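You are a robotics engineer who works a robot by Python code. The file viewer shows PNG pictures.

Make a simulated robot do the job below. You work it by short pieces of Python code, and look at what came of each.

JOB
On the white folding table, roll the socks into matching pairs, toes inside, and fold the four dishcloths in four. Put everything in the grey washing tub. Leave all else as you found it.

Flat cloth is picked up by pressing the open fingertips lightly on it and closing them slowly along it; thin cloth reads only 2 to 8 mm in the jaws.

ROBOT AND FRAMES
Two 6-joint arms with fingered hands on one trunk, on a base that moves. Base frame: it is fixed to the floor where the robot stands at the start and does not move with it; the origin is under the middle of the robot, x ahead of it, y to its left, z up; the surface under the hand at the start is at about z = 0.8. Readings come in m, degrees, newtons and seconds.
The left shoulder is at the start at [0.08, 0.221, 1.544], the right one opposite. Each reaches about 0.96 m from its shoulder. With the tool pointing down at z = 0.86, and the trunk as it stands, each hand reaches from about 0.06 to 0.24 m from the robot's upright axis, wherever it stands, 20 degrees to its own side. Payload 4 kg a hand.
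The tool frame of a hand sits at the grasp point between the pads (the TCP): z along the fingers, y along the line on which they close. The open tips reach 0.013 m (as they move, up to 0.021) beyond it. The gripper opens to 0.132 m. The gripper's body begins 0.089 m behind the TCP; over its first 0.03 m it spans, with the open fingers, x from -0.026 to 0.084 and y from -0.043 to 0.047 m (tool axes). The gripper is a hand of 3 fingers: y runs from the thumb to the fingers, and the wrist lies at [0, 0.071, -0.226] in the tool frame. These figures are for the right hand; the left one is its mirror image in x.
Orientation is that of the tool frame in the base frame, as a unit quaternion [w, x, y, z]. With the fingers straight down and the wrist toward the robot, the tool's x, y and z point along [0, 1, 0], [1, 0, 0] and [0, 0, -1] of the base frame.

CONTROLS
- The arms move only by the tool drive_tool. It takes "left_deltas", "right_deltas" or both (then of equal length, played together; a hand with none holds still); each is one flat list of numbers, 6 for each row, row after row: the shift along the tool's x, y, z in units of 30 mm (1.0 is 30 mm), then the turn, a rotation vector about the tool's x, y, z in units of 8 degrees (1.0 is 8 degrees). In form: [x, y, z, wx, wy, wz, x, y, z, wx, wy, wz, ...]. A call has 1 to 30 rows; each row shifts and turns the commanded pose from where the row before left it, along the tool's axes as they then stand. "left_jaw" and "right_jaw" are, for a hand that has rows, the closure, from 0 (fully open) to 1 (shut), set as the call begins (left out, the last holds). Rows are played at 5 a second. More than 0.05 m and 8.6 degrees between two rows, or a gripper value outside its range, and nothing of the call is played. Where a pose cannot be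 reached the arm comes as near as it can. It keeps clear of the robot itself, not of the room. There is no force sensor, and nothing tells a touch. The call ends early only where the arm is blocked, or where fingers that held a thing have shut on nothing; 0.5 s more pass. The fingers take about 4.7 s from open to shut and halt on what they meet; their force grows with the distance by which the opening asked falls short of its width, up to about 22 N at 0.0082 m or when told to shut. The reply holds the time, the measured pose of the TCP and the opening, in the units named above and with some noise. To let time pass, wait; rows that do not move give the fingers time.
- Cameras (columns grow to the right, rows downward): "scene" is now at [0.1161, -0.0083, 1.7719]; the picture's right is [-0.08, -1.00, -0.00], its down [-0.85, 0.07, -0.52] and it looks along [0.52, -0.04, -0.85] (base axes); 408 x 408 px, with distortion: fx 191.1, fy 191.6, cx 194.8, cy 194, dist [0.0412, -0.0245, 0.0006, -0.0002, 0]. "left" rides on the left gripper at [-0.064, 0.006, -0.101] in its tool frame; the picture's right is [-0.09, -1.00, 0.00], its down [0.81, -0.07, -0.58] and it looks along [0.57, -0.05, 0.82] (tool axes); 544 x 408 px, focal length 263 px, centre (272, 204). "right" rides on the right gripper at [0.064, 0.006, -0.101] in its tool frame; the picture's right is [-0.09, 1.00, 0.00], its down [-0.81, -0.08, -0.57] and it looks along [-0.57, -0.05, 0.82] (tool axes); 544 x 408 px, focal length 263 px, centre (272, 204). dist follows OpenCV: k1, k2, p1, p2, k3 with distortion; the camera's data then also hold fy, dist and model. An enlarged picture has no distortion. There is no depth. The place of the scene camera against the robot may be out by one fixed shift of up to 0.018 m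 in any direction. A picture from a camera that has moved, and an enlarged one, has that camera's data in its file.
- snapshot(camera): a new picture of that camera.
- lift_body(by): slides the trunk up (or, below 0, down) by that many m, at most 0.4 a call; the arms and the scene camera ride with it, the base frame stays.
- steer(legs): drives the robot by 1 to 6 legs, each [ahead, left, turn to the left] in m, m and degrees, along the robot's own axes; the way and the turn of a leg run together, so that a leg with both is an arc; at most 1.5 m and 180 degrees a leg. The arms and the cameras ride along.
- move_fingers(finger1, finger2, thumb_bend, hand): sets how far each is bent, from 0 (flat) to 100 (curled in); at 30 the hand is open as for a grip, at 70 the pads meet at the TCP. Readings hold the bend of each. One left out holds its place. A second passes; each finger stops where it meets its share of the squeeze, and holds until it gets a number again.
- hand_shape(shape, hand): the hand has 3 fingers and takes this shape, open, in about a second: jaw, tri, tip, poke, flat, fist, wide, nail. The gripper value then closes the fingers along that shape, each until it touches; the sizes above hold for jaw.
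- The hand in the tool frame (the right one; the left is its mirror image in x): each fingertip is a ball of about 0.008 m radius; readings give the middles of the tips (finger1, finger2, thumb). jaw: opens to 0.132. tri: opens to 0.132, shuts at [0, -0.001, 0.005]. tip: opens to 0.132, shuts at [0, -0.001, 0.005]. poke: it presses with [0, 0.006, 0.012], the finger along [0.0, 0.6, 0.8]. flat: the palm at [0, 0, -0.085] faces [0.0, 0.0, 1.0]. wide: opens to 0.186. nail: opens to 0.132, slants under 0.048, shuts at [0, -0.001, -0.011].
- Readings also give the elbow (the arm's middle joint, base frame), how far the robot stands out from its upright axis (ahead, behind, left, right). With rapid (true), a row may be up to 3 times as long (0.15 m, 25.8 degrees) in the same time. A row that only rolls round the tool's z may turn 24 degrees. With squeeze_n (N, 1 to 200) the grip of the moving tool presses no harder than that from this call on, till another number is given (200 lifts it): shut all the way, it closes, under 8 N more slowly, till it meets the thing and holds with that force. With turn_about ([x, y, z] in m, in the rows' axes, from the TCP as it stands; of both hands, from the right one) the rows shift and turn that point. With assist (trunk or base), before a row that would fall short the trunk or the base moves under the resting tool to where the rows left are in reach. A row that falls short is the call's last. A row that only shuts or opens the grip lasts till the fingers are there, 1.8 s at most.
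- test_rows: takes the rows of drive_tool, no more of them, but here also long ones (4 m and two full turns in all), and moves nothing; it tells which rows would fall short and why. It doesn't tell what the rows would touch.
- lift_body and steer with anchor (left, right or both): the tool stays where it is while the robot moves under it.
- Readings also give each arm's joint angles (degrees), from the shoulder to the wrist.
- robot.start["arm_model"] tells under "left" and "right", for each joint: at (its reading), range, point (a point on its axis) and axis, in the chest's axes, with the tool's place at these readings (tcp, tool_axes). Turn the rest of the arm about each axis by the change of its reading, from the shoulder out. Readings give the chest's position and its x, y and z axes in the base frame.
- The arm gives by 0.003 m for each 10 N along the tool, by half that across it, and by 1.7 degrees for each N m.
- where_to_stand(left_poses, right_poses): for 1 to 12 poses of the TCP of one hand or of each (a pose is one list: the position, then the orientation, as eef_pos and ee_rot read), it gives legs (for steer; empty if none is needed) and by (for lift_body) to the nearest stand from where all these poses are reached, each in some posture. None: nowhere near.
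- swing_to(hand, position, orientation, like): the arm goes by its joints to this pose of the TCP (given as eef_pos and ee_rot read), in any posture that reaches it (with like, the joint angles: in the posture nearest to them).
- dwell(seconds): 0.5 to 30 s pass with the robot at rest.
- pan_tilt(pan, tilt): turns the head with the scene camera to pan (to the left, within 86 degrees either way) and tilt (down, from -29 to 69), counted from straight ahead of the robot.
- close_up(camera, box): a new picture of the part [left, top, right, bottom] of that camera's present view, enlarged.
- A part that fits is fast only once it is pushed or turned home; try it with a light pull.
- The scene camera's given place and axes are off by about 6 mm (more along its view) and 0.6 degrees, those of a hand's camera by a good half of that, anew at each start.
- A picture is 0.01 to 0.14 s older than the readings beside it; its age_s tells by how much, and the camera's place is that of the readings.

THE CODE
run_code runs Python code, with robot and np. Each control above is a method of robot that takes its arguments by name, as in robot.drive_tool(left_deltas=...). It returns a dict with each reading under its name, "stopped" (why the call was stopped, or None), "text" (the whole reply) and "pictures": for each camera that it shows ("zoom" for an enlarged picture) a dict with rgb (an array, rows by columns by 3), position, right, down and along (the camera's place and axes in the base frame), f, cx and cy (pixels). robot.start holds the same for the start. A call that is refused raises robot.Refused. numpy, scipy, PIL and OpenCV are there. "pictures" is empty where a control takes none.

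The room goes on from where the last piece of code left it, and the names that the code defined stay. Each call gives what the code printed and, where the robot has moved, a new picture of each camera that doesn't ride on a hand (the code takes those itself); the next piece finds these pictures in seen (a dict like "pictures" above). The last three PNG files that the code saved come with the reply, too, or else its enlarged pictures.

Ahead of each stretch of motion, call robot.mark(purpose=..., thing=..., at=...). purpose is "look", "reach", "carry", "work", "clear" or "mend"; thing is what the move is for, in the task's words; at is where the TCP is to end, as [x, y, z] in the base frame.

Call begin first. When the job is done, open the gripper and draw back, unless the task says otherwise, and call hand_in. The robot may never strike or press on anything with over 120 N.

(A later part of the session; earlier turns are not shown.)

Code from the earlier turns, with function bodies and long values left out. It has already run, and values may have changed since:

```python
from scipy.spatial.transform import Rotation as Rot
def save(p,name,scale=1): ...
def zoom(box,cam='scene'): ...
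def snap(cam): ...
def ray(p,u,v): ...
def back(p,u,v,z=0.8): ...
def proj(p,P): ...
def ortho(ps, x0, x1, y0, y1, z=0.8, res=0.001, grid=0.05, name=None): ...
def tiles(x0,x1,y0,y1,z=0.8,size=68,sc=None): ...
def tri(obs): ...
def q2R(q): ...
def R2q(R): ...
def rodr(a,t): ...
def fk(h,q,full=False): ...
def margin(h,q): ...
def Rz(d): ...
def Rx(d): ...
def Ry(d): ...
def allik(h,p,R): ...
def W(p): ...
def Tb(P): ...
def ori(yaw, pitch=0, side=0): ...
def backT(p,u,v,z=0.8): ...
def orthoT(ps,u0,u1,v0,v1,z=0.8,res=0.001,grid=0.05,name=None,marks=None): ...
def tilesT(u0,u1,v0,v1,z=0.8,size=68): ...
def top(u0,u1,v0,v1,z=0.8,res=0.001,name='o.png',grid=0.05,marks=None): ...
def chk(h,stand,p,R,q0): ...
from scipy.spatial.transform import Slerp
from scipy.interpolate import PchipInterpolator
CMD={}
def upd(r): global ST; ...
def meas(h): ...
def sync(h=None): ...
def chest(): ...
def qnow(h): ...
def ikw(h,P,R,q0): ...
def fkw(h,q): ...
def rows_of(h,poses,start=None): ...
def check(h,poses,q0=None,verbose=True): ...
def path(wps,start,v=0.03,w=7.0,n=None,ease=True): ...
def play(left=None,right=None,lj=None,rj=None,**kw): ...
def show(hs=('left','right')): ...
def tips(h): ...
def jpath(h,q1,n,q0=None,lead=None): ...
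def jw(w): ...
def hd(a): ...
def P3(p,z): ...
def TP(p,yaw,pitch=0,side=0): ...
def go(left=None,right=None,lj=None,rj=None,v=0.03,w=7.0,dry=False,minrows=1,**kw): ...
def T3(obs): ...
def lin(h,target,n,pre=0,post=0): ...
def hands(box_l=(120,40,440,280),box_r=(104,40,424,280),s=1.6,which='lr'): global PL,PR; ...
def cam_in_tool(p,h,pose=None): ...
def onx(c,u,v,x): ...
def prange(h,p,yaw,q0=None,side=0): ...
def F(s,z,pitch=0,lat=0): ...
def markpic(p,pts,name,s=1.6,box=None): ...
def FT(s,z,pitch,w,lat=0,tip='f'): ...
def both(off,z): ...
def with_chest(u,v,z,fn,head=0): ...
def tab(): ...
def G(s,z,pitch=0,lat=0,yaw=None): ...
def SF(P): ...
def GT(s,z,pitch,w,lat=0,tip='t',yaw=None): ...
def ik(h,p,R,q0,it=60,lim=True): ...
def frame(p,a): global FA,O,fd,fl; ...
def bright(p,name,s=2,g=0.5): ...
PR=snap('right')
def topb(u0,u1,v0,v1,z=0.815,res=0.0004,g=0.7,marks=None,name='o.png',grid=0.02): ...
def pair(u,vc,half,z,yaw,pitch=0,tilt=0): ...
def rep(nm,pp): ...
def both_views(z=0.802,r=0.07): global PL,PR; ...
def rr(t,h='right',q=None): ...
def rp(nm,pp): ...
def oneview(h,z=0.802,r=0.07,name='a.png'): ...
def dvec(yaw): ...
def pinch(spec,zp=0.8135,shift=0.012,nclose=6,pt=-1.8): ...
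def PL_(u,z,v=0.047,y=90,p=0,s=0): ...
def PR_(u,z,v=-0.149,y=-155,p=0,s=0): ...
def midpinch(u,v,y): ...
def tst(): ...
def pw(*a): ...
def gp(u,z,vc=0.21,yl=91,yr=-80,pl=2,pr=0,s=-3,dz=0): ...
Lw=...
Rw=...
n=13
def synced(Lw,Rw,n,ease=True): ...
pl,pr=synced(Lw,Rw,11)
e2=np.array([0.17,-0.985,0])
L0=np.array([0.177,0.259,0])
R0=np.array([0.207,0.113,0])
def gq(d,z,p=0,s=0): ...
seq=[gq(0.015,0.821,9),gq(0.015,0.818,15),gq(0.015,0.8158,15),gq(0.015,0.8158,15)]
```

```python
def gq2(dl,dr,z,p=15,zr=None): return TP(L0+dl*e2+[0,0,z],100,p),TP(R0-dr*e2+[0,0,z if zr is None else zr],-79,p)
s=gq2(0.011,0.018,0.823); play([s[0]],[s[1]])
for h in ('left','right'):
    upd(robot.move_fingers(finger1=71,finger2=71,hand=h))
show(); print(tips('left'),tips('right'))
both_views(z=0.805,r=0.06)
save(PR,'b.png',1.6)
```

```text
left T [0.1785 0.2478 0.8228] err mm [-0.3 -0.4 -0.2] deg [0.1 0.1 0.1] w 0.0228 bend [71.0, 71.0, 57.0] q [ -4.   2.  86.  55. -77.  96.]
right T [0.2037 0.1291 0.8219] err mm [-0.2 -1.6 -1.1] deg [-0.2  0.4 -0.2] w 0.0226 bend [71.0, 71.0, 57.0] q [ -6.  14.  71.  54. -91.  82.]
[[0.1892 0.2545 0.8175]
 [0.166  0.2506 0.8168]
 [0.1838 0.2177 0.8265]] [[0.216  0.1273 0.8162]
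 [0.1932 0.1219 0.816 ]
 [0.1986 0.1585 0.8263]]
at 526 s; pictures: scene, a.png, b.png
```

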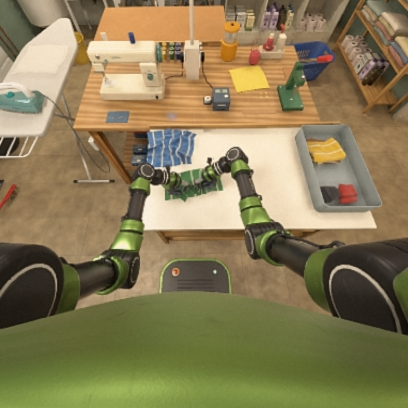

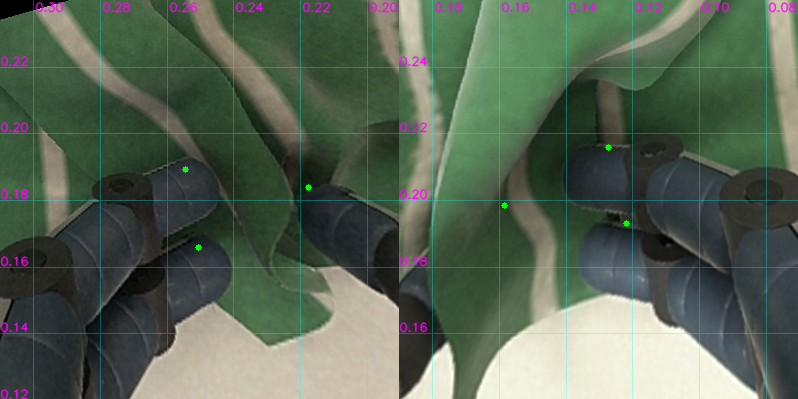

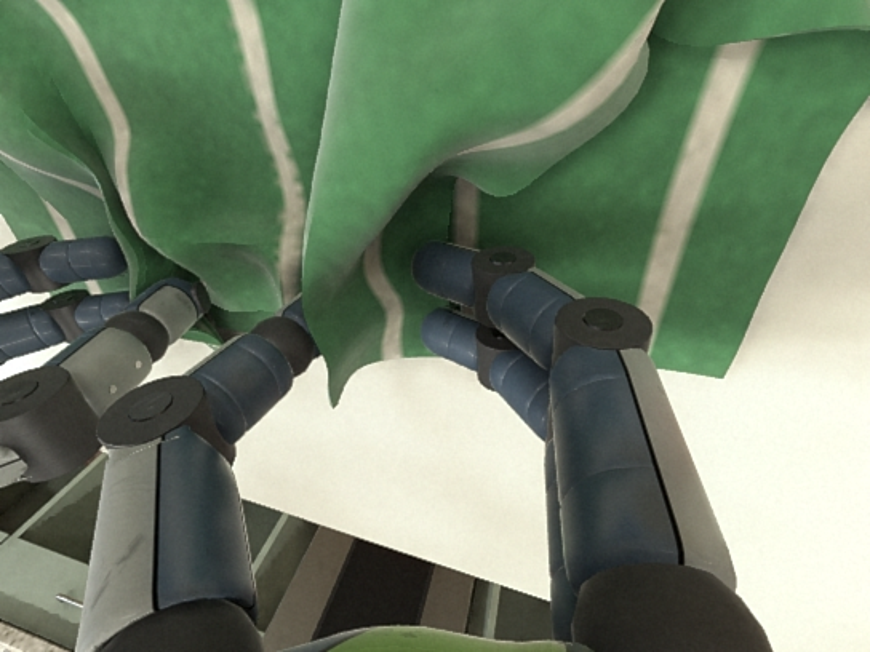

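```python
upd(robot.move_fingers(thumb_bend=63,hand='left')); upd(robot.move_fingers(thumb_bend=65,hand='right'))
show(); print(tips('left'),tips('right'))
both_views(z=0.805,r=0.06)
save(PR,'b.png',1.6)
```

```text
left T [0.1785 0.2478 0.8228] err mm [-0.3 -0.4 -0.2] deg [0.1 0.1 0.1] w 0.0136 bend [71.0, 71.0, 63.0] q [ -4.   2.  86.  55. -77.  96.]
right T [0.2037 0.1291 0.8219] err mm [-0.2 -1.6 -1.1] deg [-0.2  0.4 -0.2] w 0.0111 bend [71.0, 71.0, 65.0] q [ -6.  14.  71.  54. -91.  82.]
[[0.1892 0.2545 0.8175]
 [0.166  0.2506 0.8168]
 [0.1819 0.2264 0.8247]] [[0.2162 0.1265 0.8162]
 [0.1932 0.1219 0.816 ]
 [0.2004 0.1459 0.8225]]
at 528 s; pictures: scene, a.png, b.png
```

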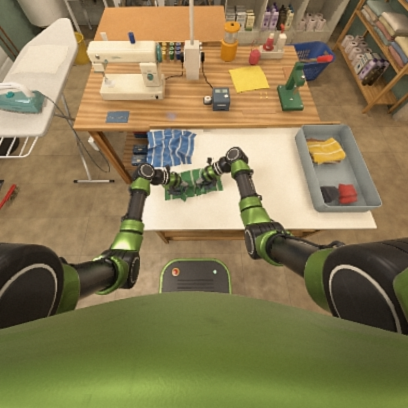

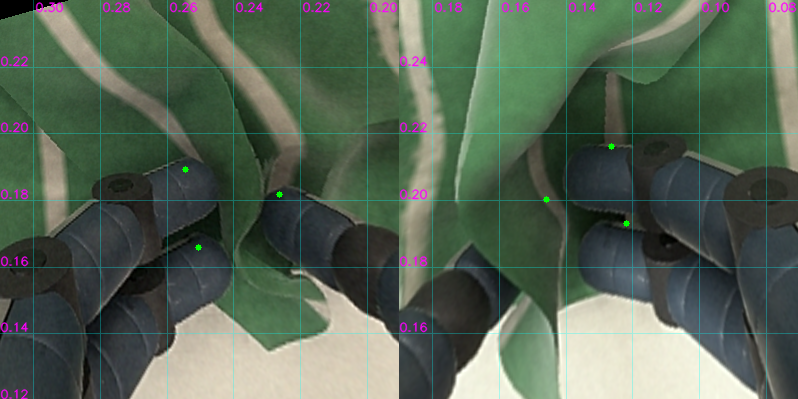

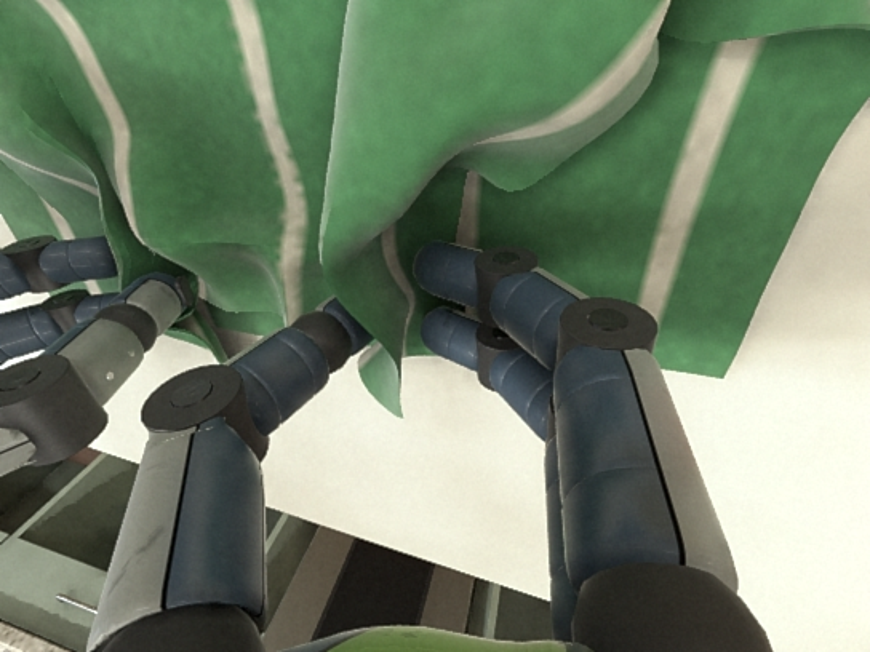

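```python
s1=gq2(0.011,0.026,0.821); s2=gq2(0.011,0.026,0.8155,zr=0.8157)
play([s1[0],s2[0],s2[0]],[s1[1],s2[1],s2[1]]); show()
Lt=TP(Tb(s2[0][0])+[0.004,0.063,0],98,15); Rt=TP(Tb(s2[1][0])+[0.013,-0.078,0],-81,15)
play(lin('left',Lt,11,post=1),lin('right',Rt,11,post=1)); show()
hands(None,None,1.6,'lr')
o,ps=top(0.1,0.36,0.0,0.38,z=0.803,res=0.0005,name='o.png')
```

```text
left T [0.1789 0.2477 0.8157] err mm [-0.  -0.4  0.2] deg [0.1 0.1 0.1] w 0.0135 bend [71.0, 71.0, 63.0] q [ -4.   2.  84.  55. -77.  95.]
right T [0.2023 0.1363 0.8154] err mm [-0.3 -2.3 -0.3] deg [-0.2  0.4 -0.2] w 0.011 bend [71.0, 71.0, 65.0] q [ -7.  14.  69.  55. -89.  82.]
left T [0.1834 0.3102 0.8151] err mm [ 0.5 -0.9 -0.4] deg [ 0.1 -0.3  0.1] w 0.0134 bend [71.0, 71.0, 63.0] q [  6.   4.  82.  55. -85.  88.]
right T [0.2149 0.0592 0.8154] err mm [-0.7 -1.4 -0.3] deg [ 0.1  0.  -0.2] w 0.0111 bend [71.0, 72.0, 65.0] q [  3.  15.  68.  54. -95.  77.]
at 532 s; pictures: scene, a.png, b.png, o.png
```

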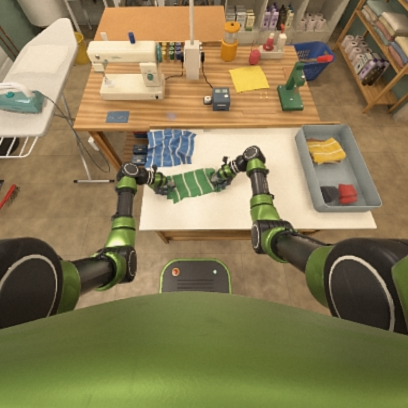

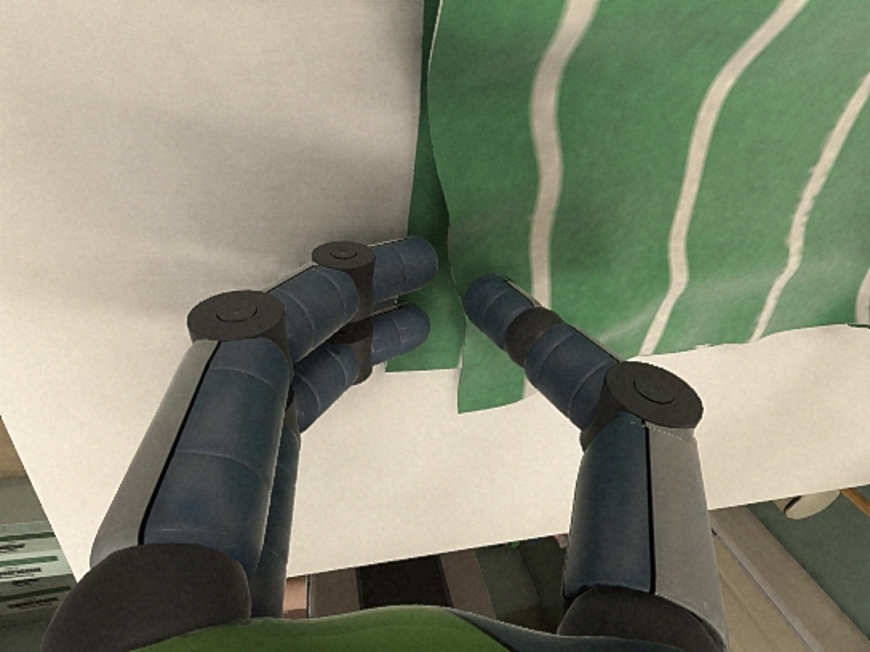

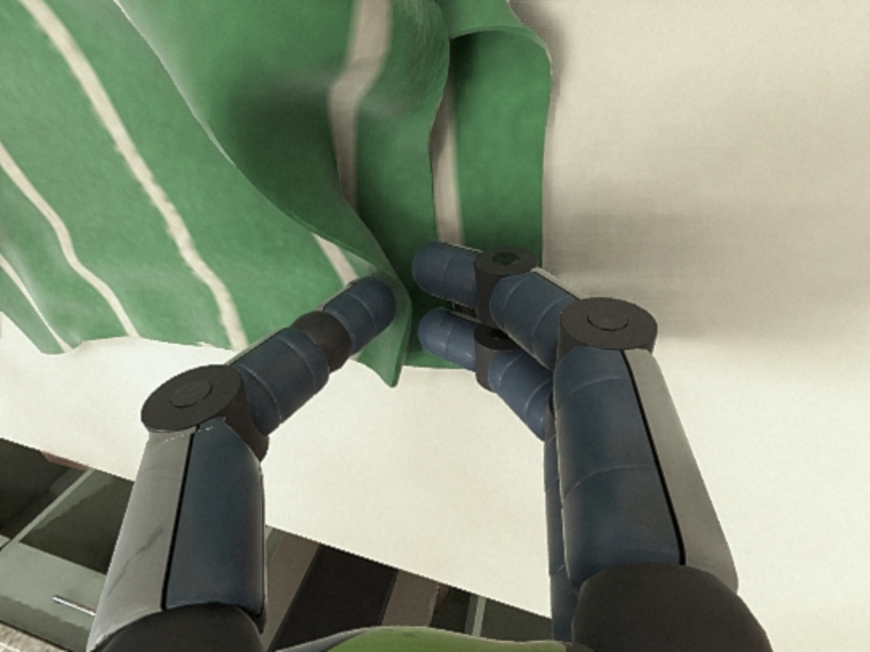

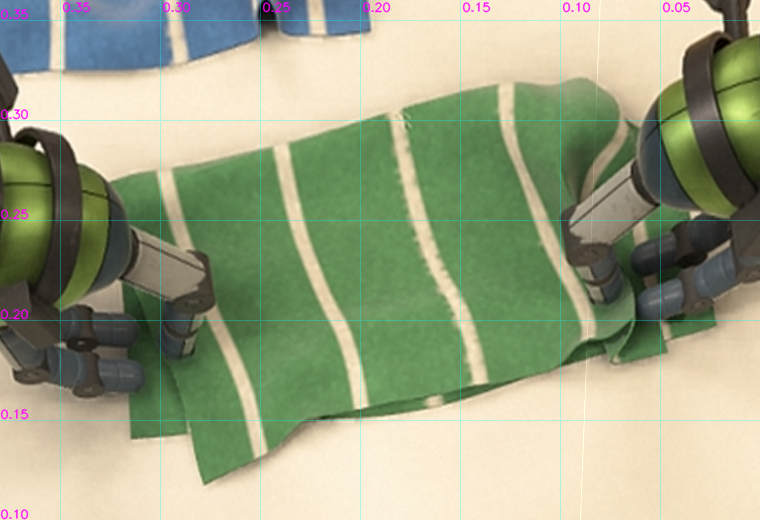

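```python
Lp=Tb(CMD['left'][0]); Rp=Tb(CMD['right'][0])
upd(robot.move_fingers(thumb_bend=50,hand='right'))
def Lq(du,dv,z): return TP((Lp[0]+du,Lp[1]+dv,z),100,15)
def Rq(du,dv,z): return TP((Rp[0]+du,Rp[1]+dv,z),-81,15)
go([Lq(0,-0.002,0.826),Lq(-0.005,-0.030,0.828),Lq(-0.006,-0.035,0.820),Lq(-0.006,-0.035,0.8133)],[Rq(0,0,0.8135)],v=0.012)
show(); print(tips('left'),tips('right'))
both_views(z=0.805,r=0.06)
```

```text
left T [0.1766 0.2759 0.8146] err mm [-0.2 -0.2  1.3] deg [-0.1 -0.2 -0. ] w 0.0131 bend [71.0, 72.0, 63.0] q [  0.   2.  84.  55. -80.  92.]
right T [0.2148 0.0589 0.8146] err mm [-0.7 -1.7  1.1] deg [ 0.1  0.1 -0.2] w 0.0342 bend [71.0, 72.0, 50.0] q [  3.  15.  67.  54. -95.  77.]
[[0.1871 0.2807 0.8093]
 [0.1644 0.2783 0.8107]
 [0.18   0.2545 0.8164]] [[0.2273 0.0573 0.809 ]
 [0.2032 0.0544 0.8108]
 [0.2083 0.099  0.8222]]
at 534 s; pictures: scene, a.png
```

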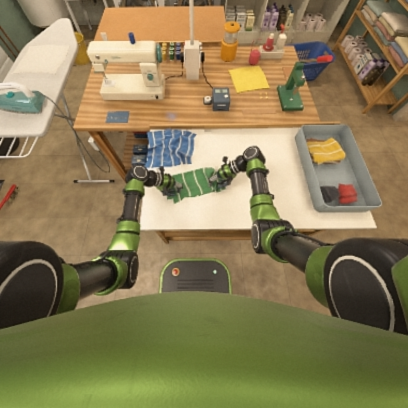

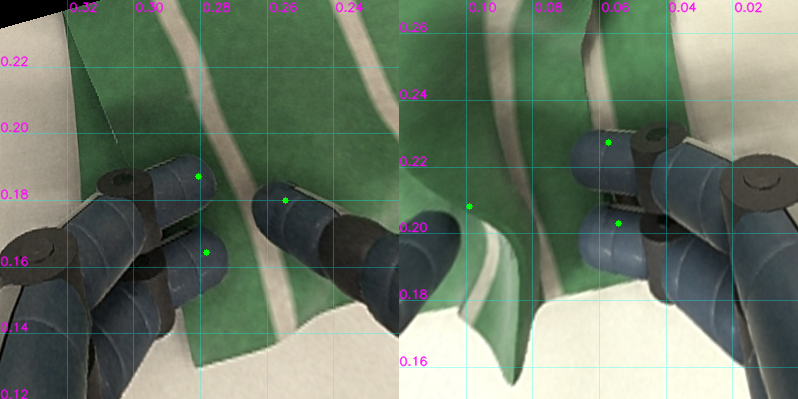

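```python
play(None,[Rq(0,0,0.820),Rq(-0.005,0.011,0.821),Rq(-0.006,0.012,0.8133),Rq(-0.006,0.012,0.8133)])
show(('right',))
play(lin('left',Lq(0.006,0.0,0.8133),8,post=1),lin('right',Rq(0.002,-0.011,0.8133),8,post=1)); show()
hands(None,None,1.6,'lr')
o,ps=top(0.1,0.36,0.0,0.38,z=0.803,res=0.0005,name='o.png')
```

```text
right T [0.2088 0.0707 0.8149] err mm [-0.8 -1.9  1.6] deg [-0.1  0.  -0.2] w 0.0344 bend [71.0, 72.0, 50.0] q [  1.  14.  69.  54. -94.  78.]
left T [0.1887 0.3106 0.8139] err mm [-0.2 -0.6  0.6] deg [ 0.1 -0.1 -0. ] w 0.0115 bend [72.0, 72.0, 63.0] q [  5.   4.  82.  55. -84.  89.]
right T [0.2165 0.0479 0.8141] err mm [-1.1 -1.7  0.8] deg [ 0.1  0.  -0.1] w 0.0331 bend [72.0, 72.0, 50.0] q [  4.  16.  67.  53. -96.  76.]
at 538 s; pictures: scene, a.png, b.png, o.png
```

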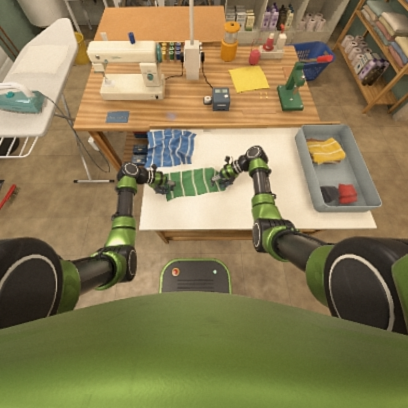

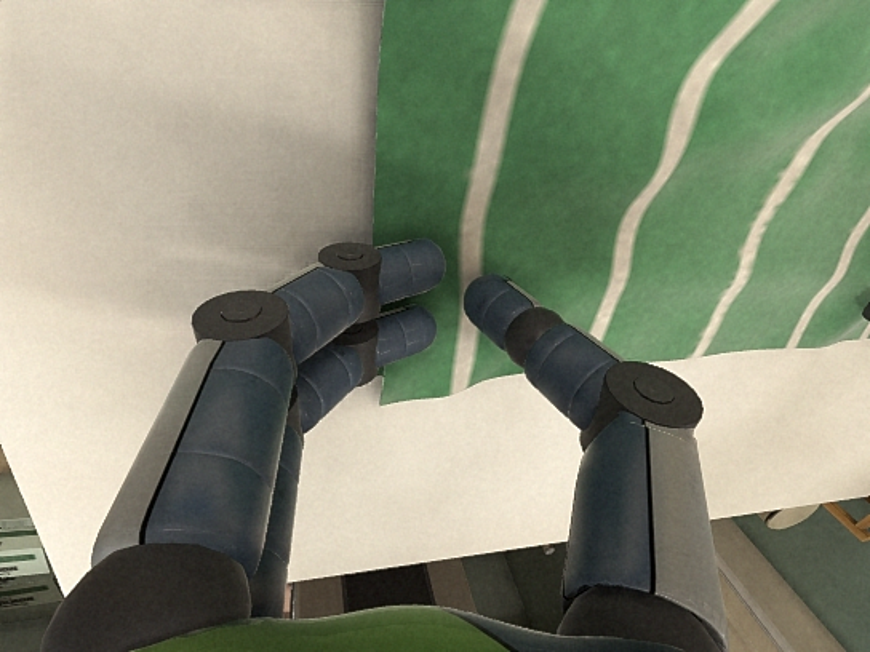

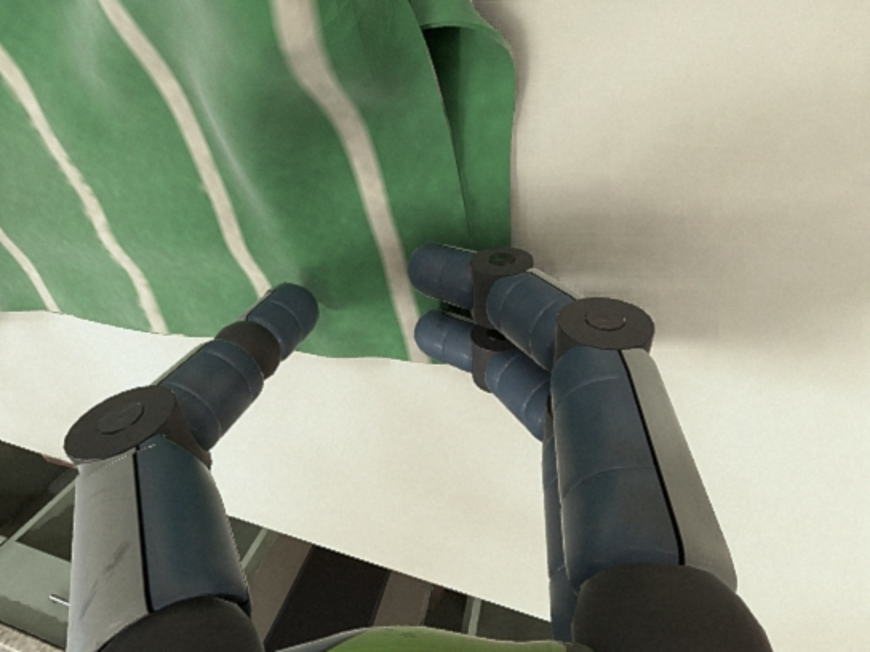

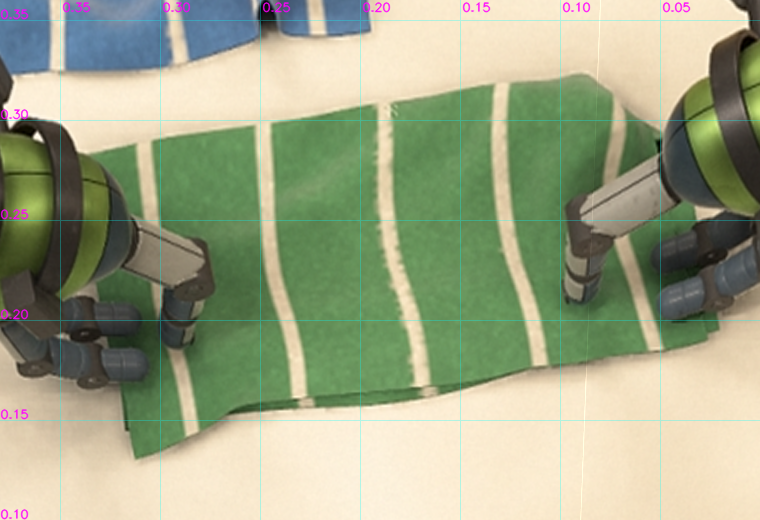

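```python
robot.mark(purpose='reach',thing='green dishcloth',at=W((0.235,0.182,0.815)).tolist())
play([Lq(0.006,0.0,0.824)],[Rq(0.002,-0.011,0.824)])
go([TP((0.20,0.325,0.86),98,10),TP((0.28,0.40,0.90),92,2)],[TP((0.22,0.065,0.855),-81,11),TP((0.233,0.16,0.868),-81,1),TP((0.236,0.182,0.853),-81,-1.2)],lj=jw(0.036),rj=jw(0.062),v=0.024,w=6)
show()
hands(None,None,1.6,'lr')
o,ps=top(0.1,0.42,0.0,0.48,z=0.803,res=0.0005,name='o.png')
```

```text
left T [0.2796 0.3999 0.8999] err mm [-0.4 -0.1 -0.1] deg [ 0.2 -0.1 -0.1] w 0.035 bend [59.0, 59.0, 59.0] q [   9.   21.   77.   43. -100.   90.]
right T [0.2349 0.181  0.8539] err mm [-1.1 -1.   0.9] deg [-0.1  0.1 -0.2] w 0.0614 bend [51.0, 51.0, 52.0] q [-18.  19.  73.  38. -86.  98.]
at 541 s; pictures: scene, a.png, b.png, o.png
```

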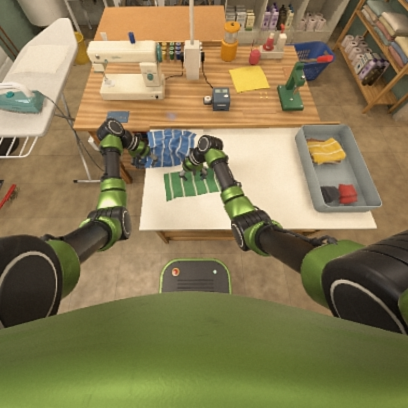

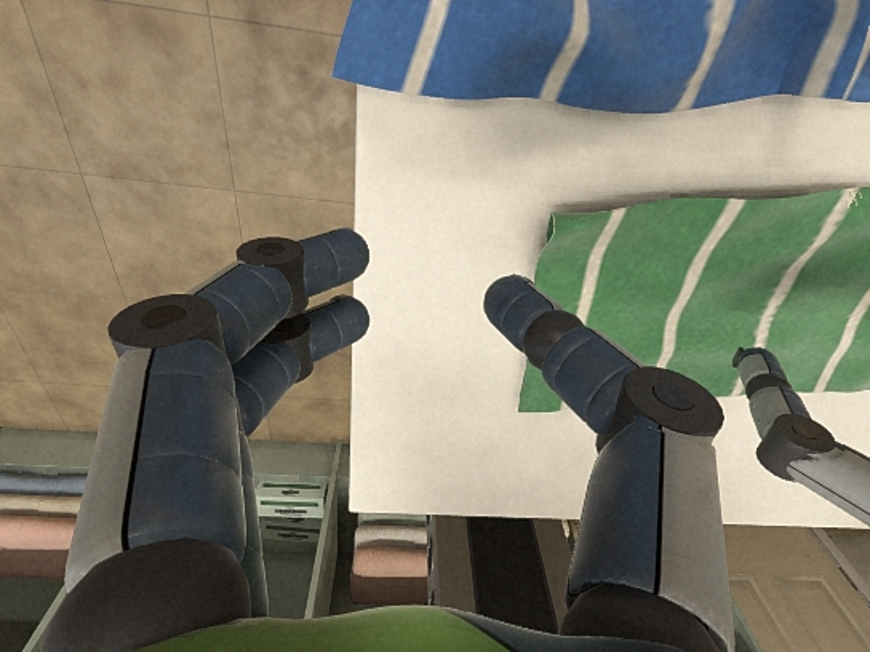

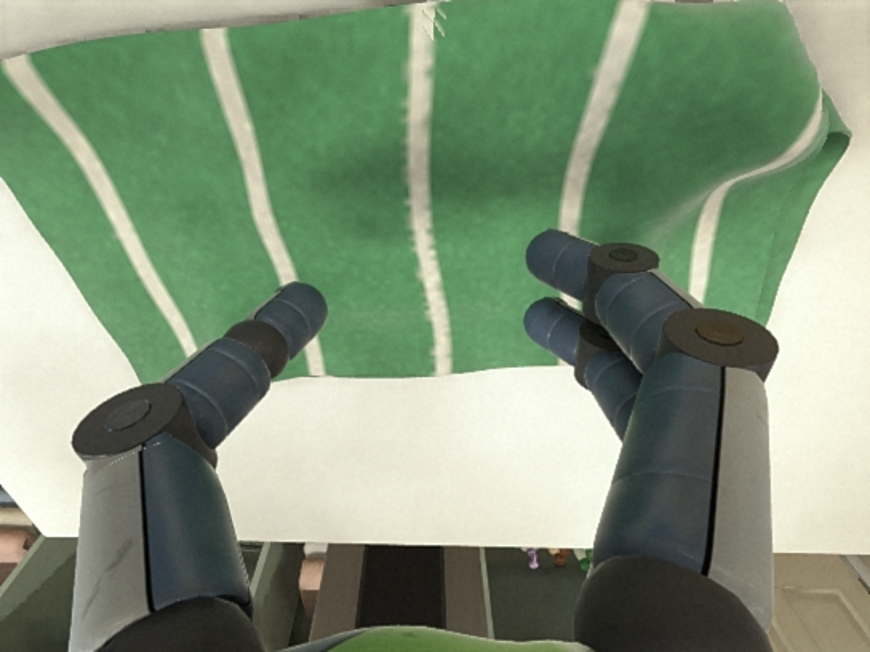

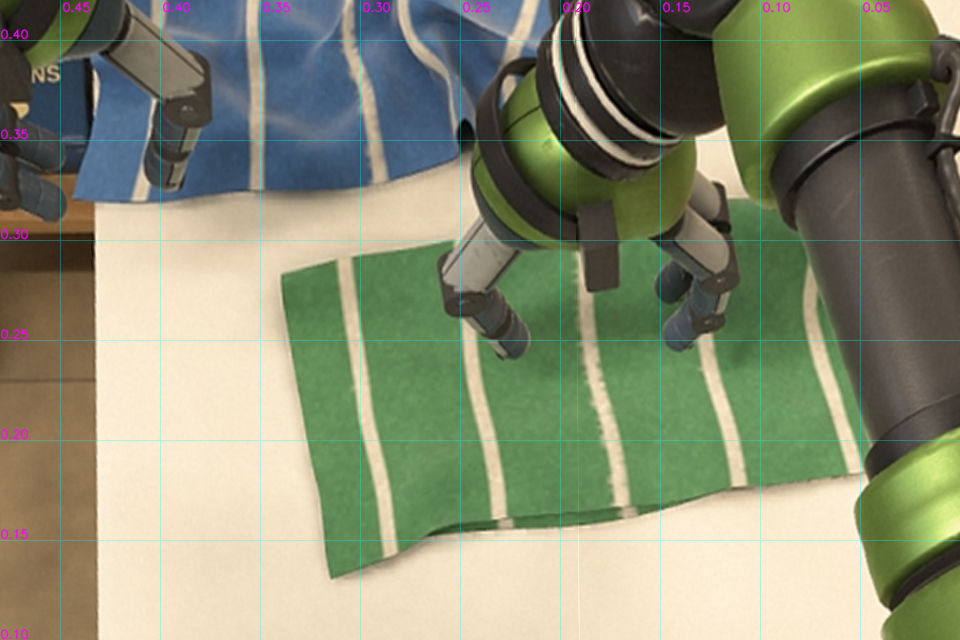

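```python
o,ps=top(0.05,0.58,-0.68,-0.34,z=0.805,res=0.0006,name='o.png',grid=0.02)
Z2=zoom((295,122,385,212),'scene'); save(Z2,'a.png',2.2)
```

```text
at 541 s; pictures: o.png, a.png
```

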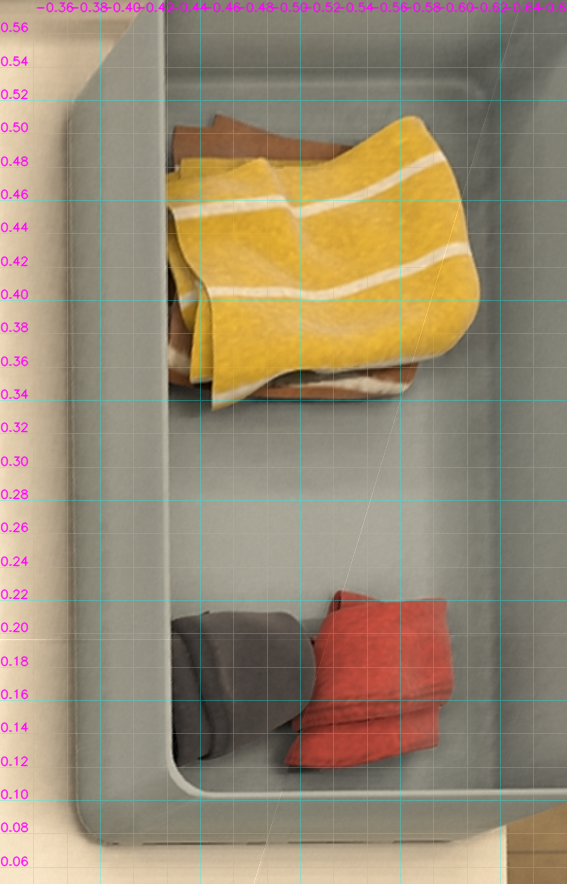

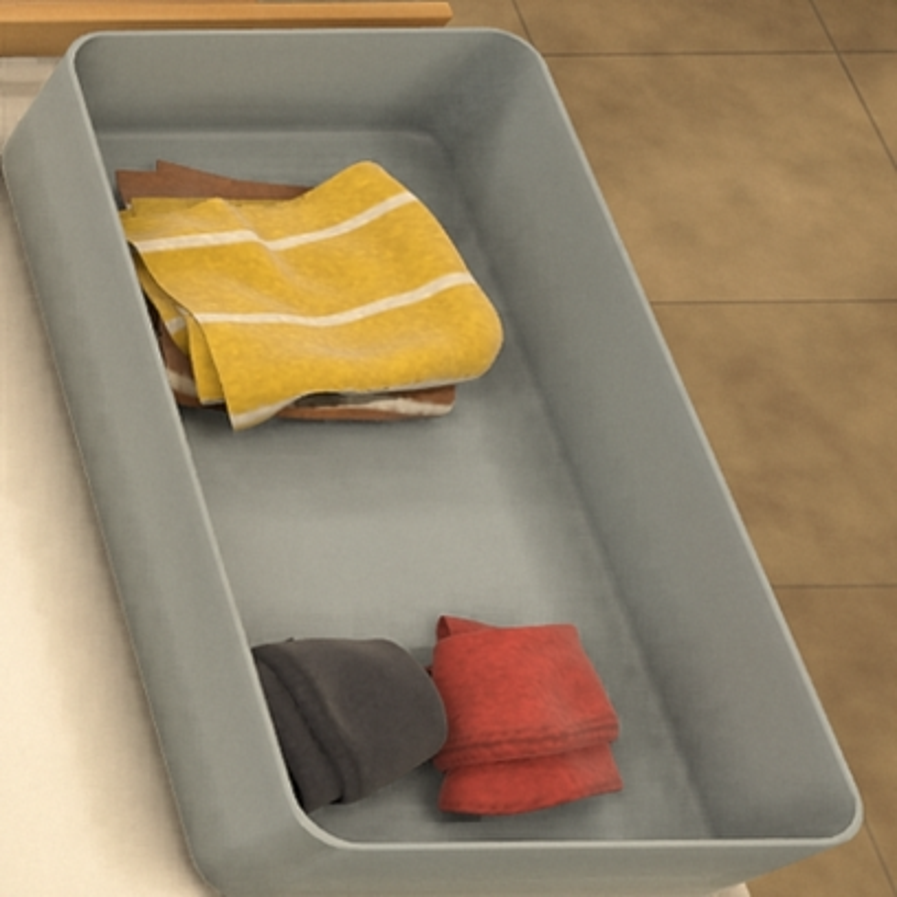

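```python
def tst():
    for (u,z,y,p) in [(0.36,0.822,-178,35),(0.43,0.83,-178,30),(0.37,0.98,-174,14),(0.32,0.92,-177,20),(0.26,0.845,-178,30),(0.225,0.85,-178,-10),(0.475,1.01,-174,16),(0.37,0.88,-178,46)]:
        print('   tub',u,z,p,rr(TP((u,-0.505,z),y,p)))
    print('   green',rr(TP((0.236,0.183,0.814),-81,-1)))
for (u,v,z) in [(-0.312,0.179,1.39),(-0.312,0.179,1.34),(-0.312,0.03,1.45),(-0.312,0.0,1.45)]:
    print('stand',u,v,z); with_chest(u,v,z,tst)
```

```text
stand -0.312 0.179 1.39
   tub 0.36 0.822 35 [ 48  46  19  92 -46  69] m17 X0.032
   tub 0.43 0.83 30 [ 43  56   6  92 -37  68] m3 X0.065
   tub 0.37 0.98 14 [ 45  58  31  47 -59 115] m28 
   tub 0.32 0.92 20 [ 49  43  47  53 -58 112] m44 
   tub 0.26 0.845 30 [ 56  34  47  72 -56  92] m44 
   tub 0.225 0.85 -10 [ 47  47  36  25 -65 124] m34 
   tub 0.475 1.01 16 [ 39  74   4  55 -42 105] m2 X0.047
   tub 0.37 0.88 46 [ 50  48  18 103 -52  63] m16 X0.015
   green [-18  20  74  39 -88 100] m27 
stand -0.312 0.179 1.34
   tub 0.36 0.822 35 [ 49  54  10  93 -48  68] m7 X0.006
   tub 0.43 0.83 30 [ 43  60   5  88 -39  73] m3 X0.042
   tub 0.37 0.98 14 [ 45  57  41  44 -65 122] m38 
   tub 0.32 0.92 20 [ 49  43  56  50 -63 119] m51 
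   tub 0.26 0.845 30 [ 56  31  59  66 -60 103] m51 
   tub 0.225 0.85 -10 [ 47  45  49  23 -74 128] m40 
   tub 0.475 1.01 16 [ 39  70  19  47 -51 118] m17 X0.039
   tub 0.37 0.88 46 [ 50  45  32  95 -52  76] m29 
   green [-18  20  82  39 -94 105] m20 
stand -0.312 0.03 1.45
   tub 0.36 0.822 35 [ 38  32  31  99 -39  66] m28 
   tub 0.43 0.83 30 [ 33  47   9 106 -32  58] m7 X0.025
   tub 0.37 0.98 14 [ 34  34  66  37 -59 132] m39 
   tub 0.32 0.92 20 [ 38  23  71  46 -52 124] m48 
   tub 0.26 0.845 30 [ 45  13  68  71 -47  97] m61 
   tub 0.225 0.85 -10 [ 36  25  64  20 -66 137] m34 
   tub 0.475 1.01 16 [ 30  55  30  43 -45 124] m28 
   tub 0.37 0.88 46 [ 39  26  46 104 -43  67] m43 
   green [-32  37  37  41 -63  98] m35 
stand -0.312 0.0 1.45
   tub 0.36 0.822 35 [ 36  26  41  95 -36  72] m38 
   tub 0.43 0.83 30 [ 30  45  12 106 -31  59] m10 X0.013
   tub 0.37 0.98 14 [ 32  31  71  35 -60 136] m35 
   tub 0.32 0.92 20 [ 35  20  76  43 -51 128] m44 
   tub 0.26 0.845 30 [ 42  10  73  69 -45 100] m64 
   tub 0.225 0.85 -10 [ 34  22  69  18 -67 141] m31 
   tub 0.475 1.01 16 [ 27  50  41  38 -47 131] m38 
   tub 0.37 0.88 46 [ 37  21  52 103 -40  70] m50 
   green [-35  44  24  43 -57  95] m21
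at 541 s; pictures: none, as the robot has not moved
```

```python
def tst():
    for (u,z,y,p) in [(0.345,1.03,-170,12),(0.34,0.97,-174,12),(0.30,0.92,-177,18),(0.27,0.88,-177,26),(0.25,0.848,-178,30),(0.225,0.85,-178,-8)]:
        print('   tub',u,z,p,rr(TP((u,-0.505,z),y,p)))
    print('   blue',rr(TP((0.365,0.235,0.814),-92,-1)),rr(TP((0.365,0.235,0.814),-100,-1)))
    for (u,vc,z,y,p,t) in [(0.10,0.18,1.07,100,10,3),(0.12,0.18,1.07,100,10,3),(0.12,0.18,1.07,103,12,5)]:
        rp('   '+str((u,vc,z,y,p,t)),pair(u,vc,0.09,z,y,p,t))
for (u,v,z) in [(-0.312,0.179,1.42),(-0.312,0.179,1.40)]:
    print('stand',u,v,z); with_chest(u,v,z,tst)
```

```text
stand -0.312 0.179 1.42
   tub 0.345 1.03 12 [ 46  55  41  45 -68 117] m38 
   tub 0.34 0.97 12 [ 46  53  35  46 -59 114] m32 
   tub 0.3 0.92 18 [ 50  42  45  53 -57 109] m43 
   tub 0.27 0.88 26 [ 54  36  45  67 -56  96] m42 
   tub 0.25 0.848 30 [ 56  35  40  76 -56  85] m38 
   tub 0.225 0.85 -8 [ 48  48  28  28 -58 119] m26 
   blue [-19  50  19  42 -59  92] m16 X0.018 [-20  50  17  42 -53  98] m15 X0.011
   (0.1, 0.18, 1.07, 100, 10, 3) | [  -5    2  136   51 -109  135] m5  | [  -5    2  136   51 -109  135] m5 
   (0.12, 0.18, 1.07, 100, 10, 3) | [  -5    5  133   51 -109  134] m6  | [  -4    5  133   51 -109  134] m6 
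   (0.12, 0.18, 1.07, 103, 12, 5) | [  -4    2  135   49 -105  134] m10  | [  -4    2  135   49 -105  134] m10 
stand -0.312 0.179 1.4
   tub 0.345 1.03 12 [ 46  55  44  44 -70 120] m41 
   tub 0.34 0.97 12 [ 46  52  40  44 -62 117] m37 
   tub 0.3 0.92 18 [ 50  41  50  51 -60 113] m47 
   tub 0.27 0.88 26 [ 54  35  50  64 -58 100] m48 
   tub 0.25 0.848 30 [ 56  33  47  73 -57  91] m44 
   tub 0.225 0.85 -8 [ 48  46  36  27 -63 122] m34 
   blue [-19  52  16  42 -60  92] m14 X0.008 [-20  54  12  43 -53  97] m10 X0.001
   (0.1, 0.18, 1.07, 100, 10, 3) | [  -5    5  138   52 -112  138] m3  | [  -5    5  138   52 -112  138] m3 
   (0.12, 0.18, 1.07, 100, 10, 3) | [  -5    7  134   52 -111  137] m3  | [  -4    7  134   52 -111  137] m3 
   (0.12, 0.18, 1.07, 103, 12, 5) | [  -4    5  137   50 -107  137] m7  | [  -4    5  137   50 -107  137] m7
at 541 s; pictures: none, as the robot has not moved
```

```python
robot.mark(purpose='work',thing='fold the green dishcloth a second time',at=W((0.236,0.183,0.96)).tolist())
midpinch(0.236,0.184,-81)
hands(None,None,1.6,'r')
o,ps=top(0.1,0.42,0.0,0.48,z=0.803,res=0.0005,name='o.png')
```

```text
right T [0.2351 0.1832 0.816 ] err mm [-0.9 -0.8  1.7] deg [ 0.1  0.2 -0.2] w 0.0612 bend [51.0, 51.0, 52.0] q [-19.  20.  64.  39. -80.  94.]
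right T [0.2358 0.1828 0.8163] err mm [-0.2 -1.2  2. ] deg [-0.1  0.2 -0.2] w 0.0 bend [71.0, 72.0, 70.0] q [-19.  21.  64.  39. -80.  94.]
at 548 s; pictures: scene, b.png, o.png
```

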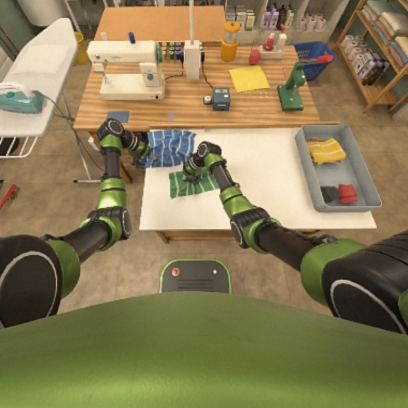

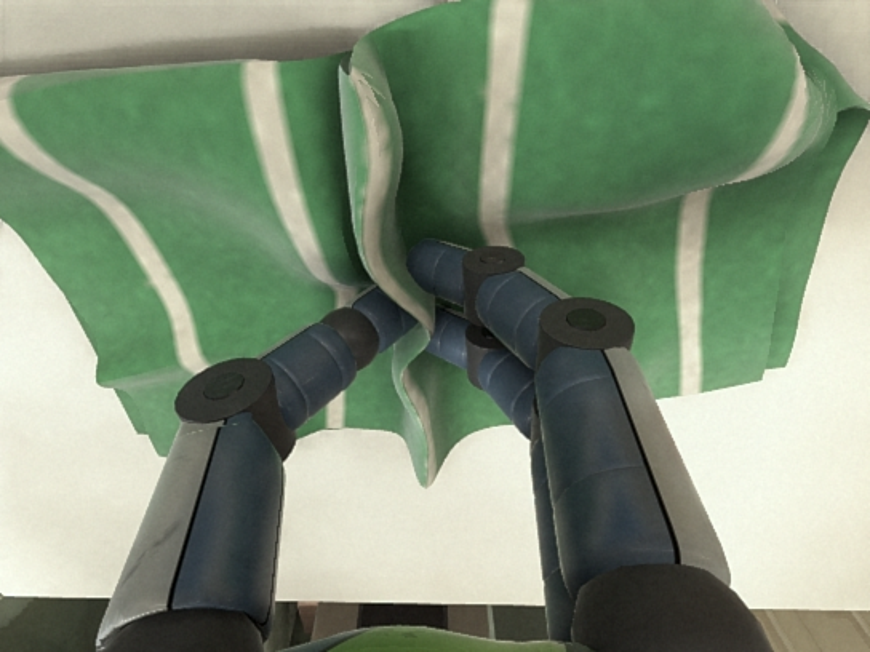

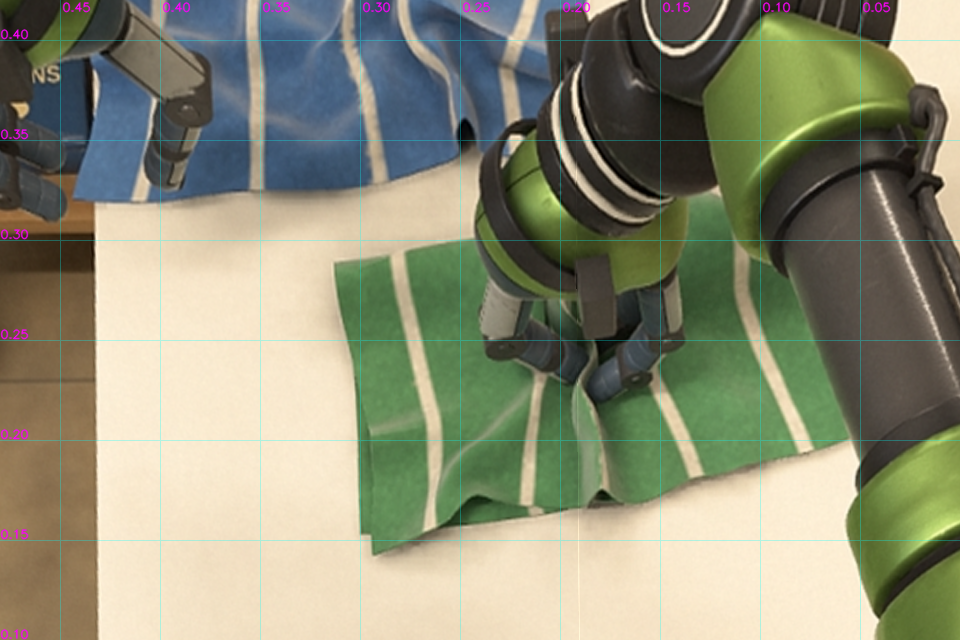

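```python
wps=[TP((0.236,0.184,0.87),-81),TP((0.236,0.18,0.96),-83),TP((0.245,0.10,1.02),-95,2),TP((0.28,-0.16,1.055),-130,7),TP((0.325,-0.40,1.055),-162,12),TP((0.345,-0.50,1.045),-173,13)]
ps_=go(None,wps,v=0.028,w=5.5,dry=True)['right']
k=[i for i,p in enumerate(ps_) if p[0][2]>0.965][0]
play(None,ps_[:k])
robot.mark(purpose='carry',thing='green dishcloth',at=W((0.243,-0.50,0.852)).tolist())
play(None,ps_[k:])
r=upd(robot.lift_body(by=-0.06)); print(r['stopped']); sync()
show(); print(Tb(chest()[0]))
hands(None,None,1.6,'r')
save(zoom((295,112,385,202),'scene'),'o.png',1.8)
```

```text
right rows 32 min margin 11 max joint step 8 bad [] end q [ 46.  52.  45.  44. -66. 120.]
None
left T [0.2798 0.3981 0.8397] err mm [0. 0. 0.] deg [0. 0. 0.] w 0.035 bend [59.0, 59.0, 59.0] q [   9.   21.   77.   43. -100.   90.]
right T [ 0.3438 -0.5028  0.9845] err mm [0. 0. 0.] deg [0. 0. 0.] w 0.0 bend [71.0, 72.0, 70.0] q [ 46.  50.  48.  44. -67. 121.]
[-0.3109  0.1754  1.3896]
at 558 s; pictures: scene, b.png, o.png
```

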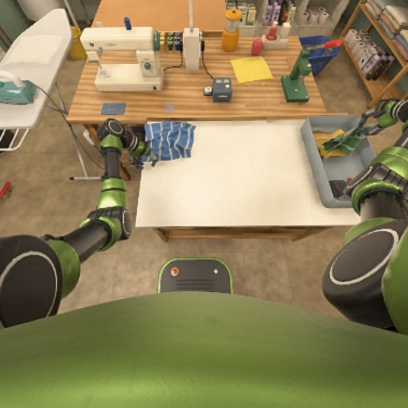

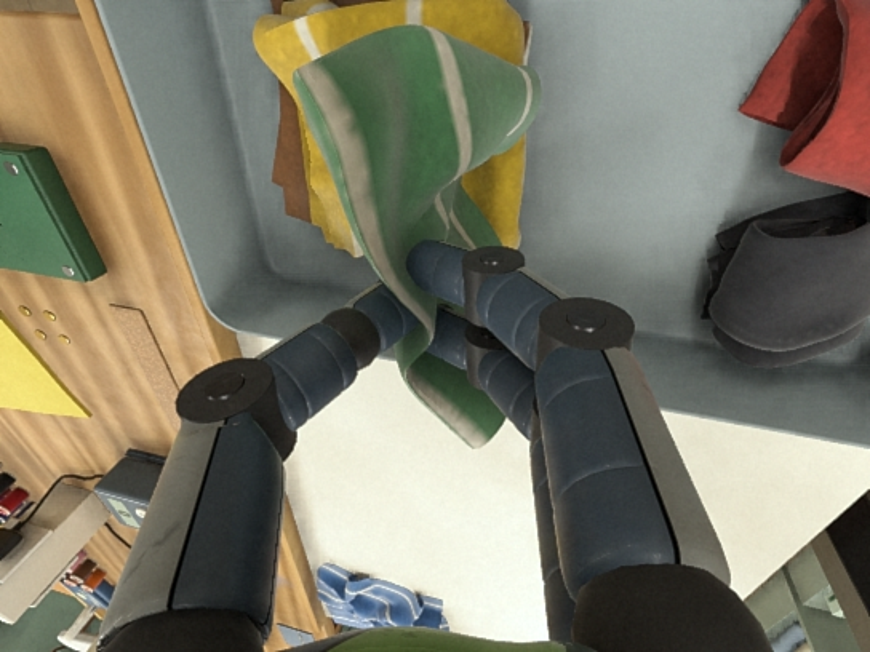

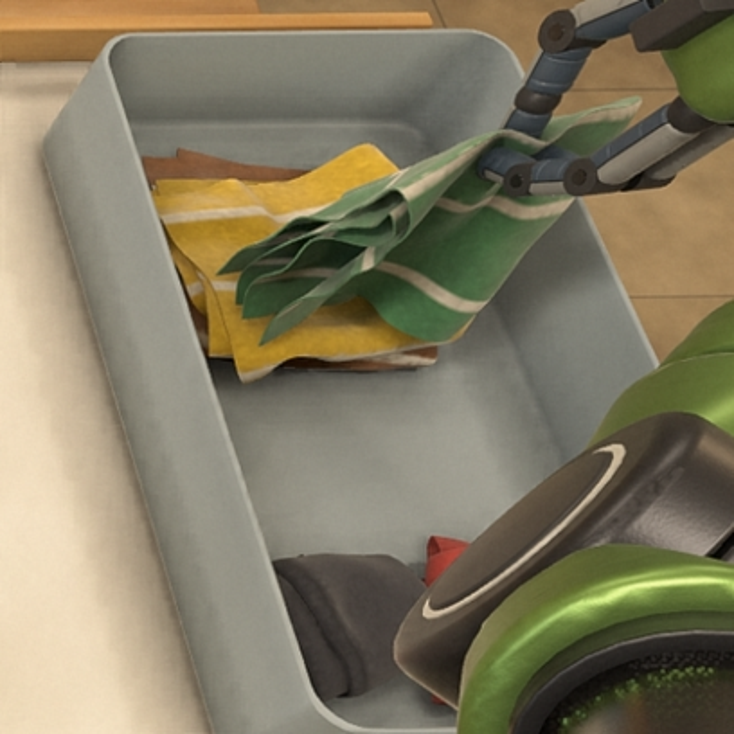

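```python
Z=zoom((295,112,385,202),'scene')
print(T3([(PR,517/1.6,245/1.6),(Z,243/1.8,380/1.8)]), T3([(PR,255/1.6,35/1.6),(Z,368/1.8,145/1.8)]), T3([(PR,527/1.6,100/1.6),(Z,462/1.8,338/1.8)]))
wps=[TP((0.333,-0.503,0.965),-175,13),TP((0.312,-0.503,0.938),-176,15),TP((0.288,-0.503,0.908),-177,20)]
go(None,wps,v=0.014,w=4)
show(('right',))
hands(None,None,1.6,'r')
save(zoom((300,122,380,202),'scene'),'o.png',1.8)
```

```text
(array([ 0.3239, -0.4506,  0.8209]), array([1.7, 1.7])) (array([ 0.4776, -0.5577,  0.8419]), array([2.4, 2.4])) (array([ 0.3254, -0.5436,  0.8659]), array([6.1, 6.1]))
right T [ 0.2876 -0.5015  0.9079] err mm [-0.4  1.5 -0.1] deg [-0.   0.1  0.1] w 0.0 bend [71.0, 72.0, 70.0] q [ 51.  36.  58.  53. -62. 114.]
at 564 s; pictures: scene, b.png, o.png
```

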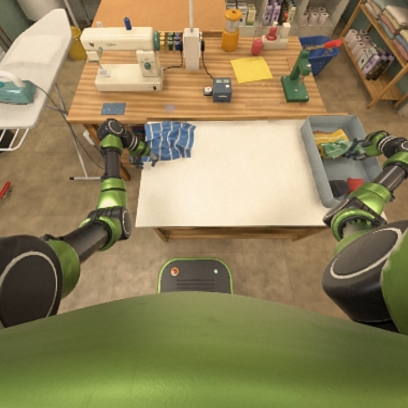

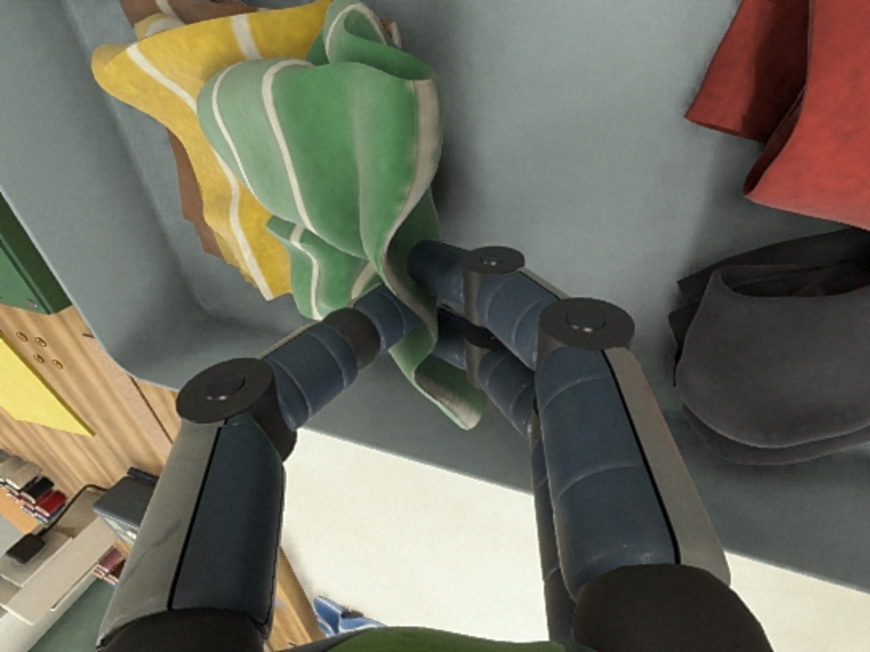

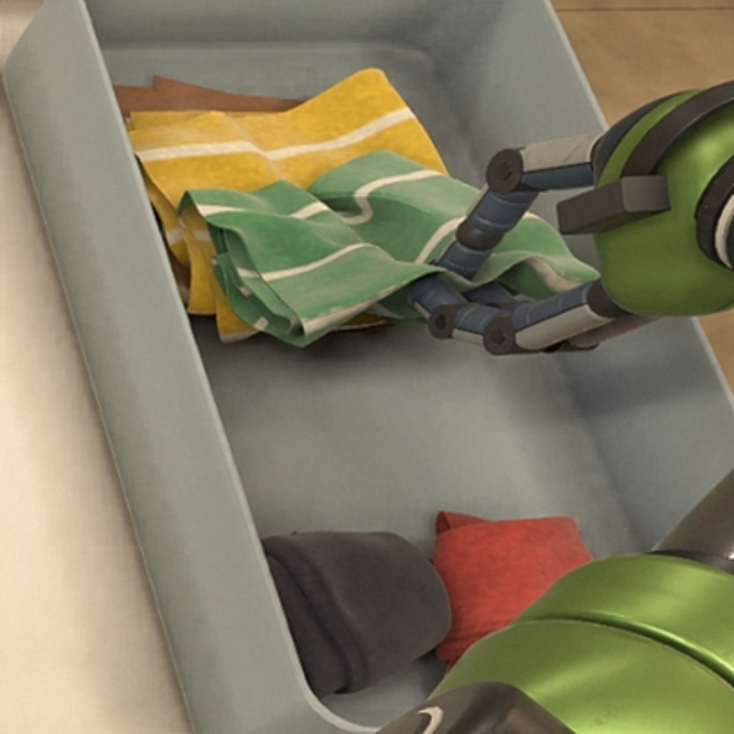

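```python
wps=[TP((0.265,-0.502,0.882),-177,24),TP((0.245,-0.501,0.859),-178,27)]
go(None,wps,v=0.012,w=4)
show(('right',))
hands(None,None,1.6,'r')
save(zoom((300,122,380,202),'scene'),'o.png',1.8)
```

```text
right T [ 0.245  -0.4999  0.8599] err mm [-0.   1.1  0.9] deg [0.  0.1 0.1] w 0.0 bend [71.0, 72.0, 70.0] q [ 56.  29.  59.  64. -60. 102.]
at 567 s; pictures: scene, b.png, o.png
```

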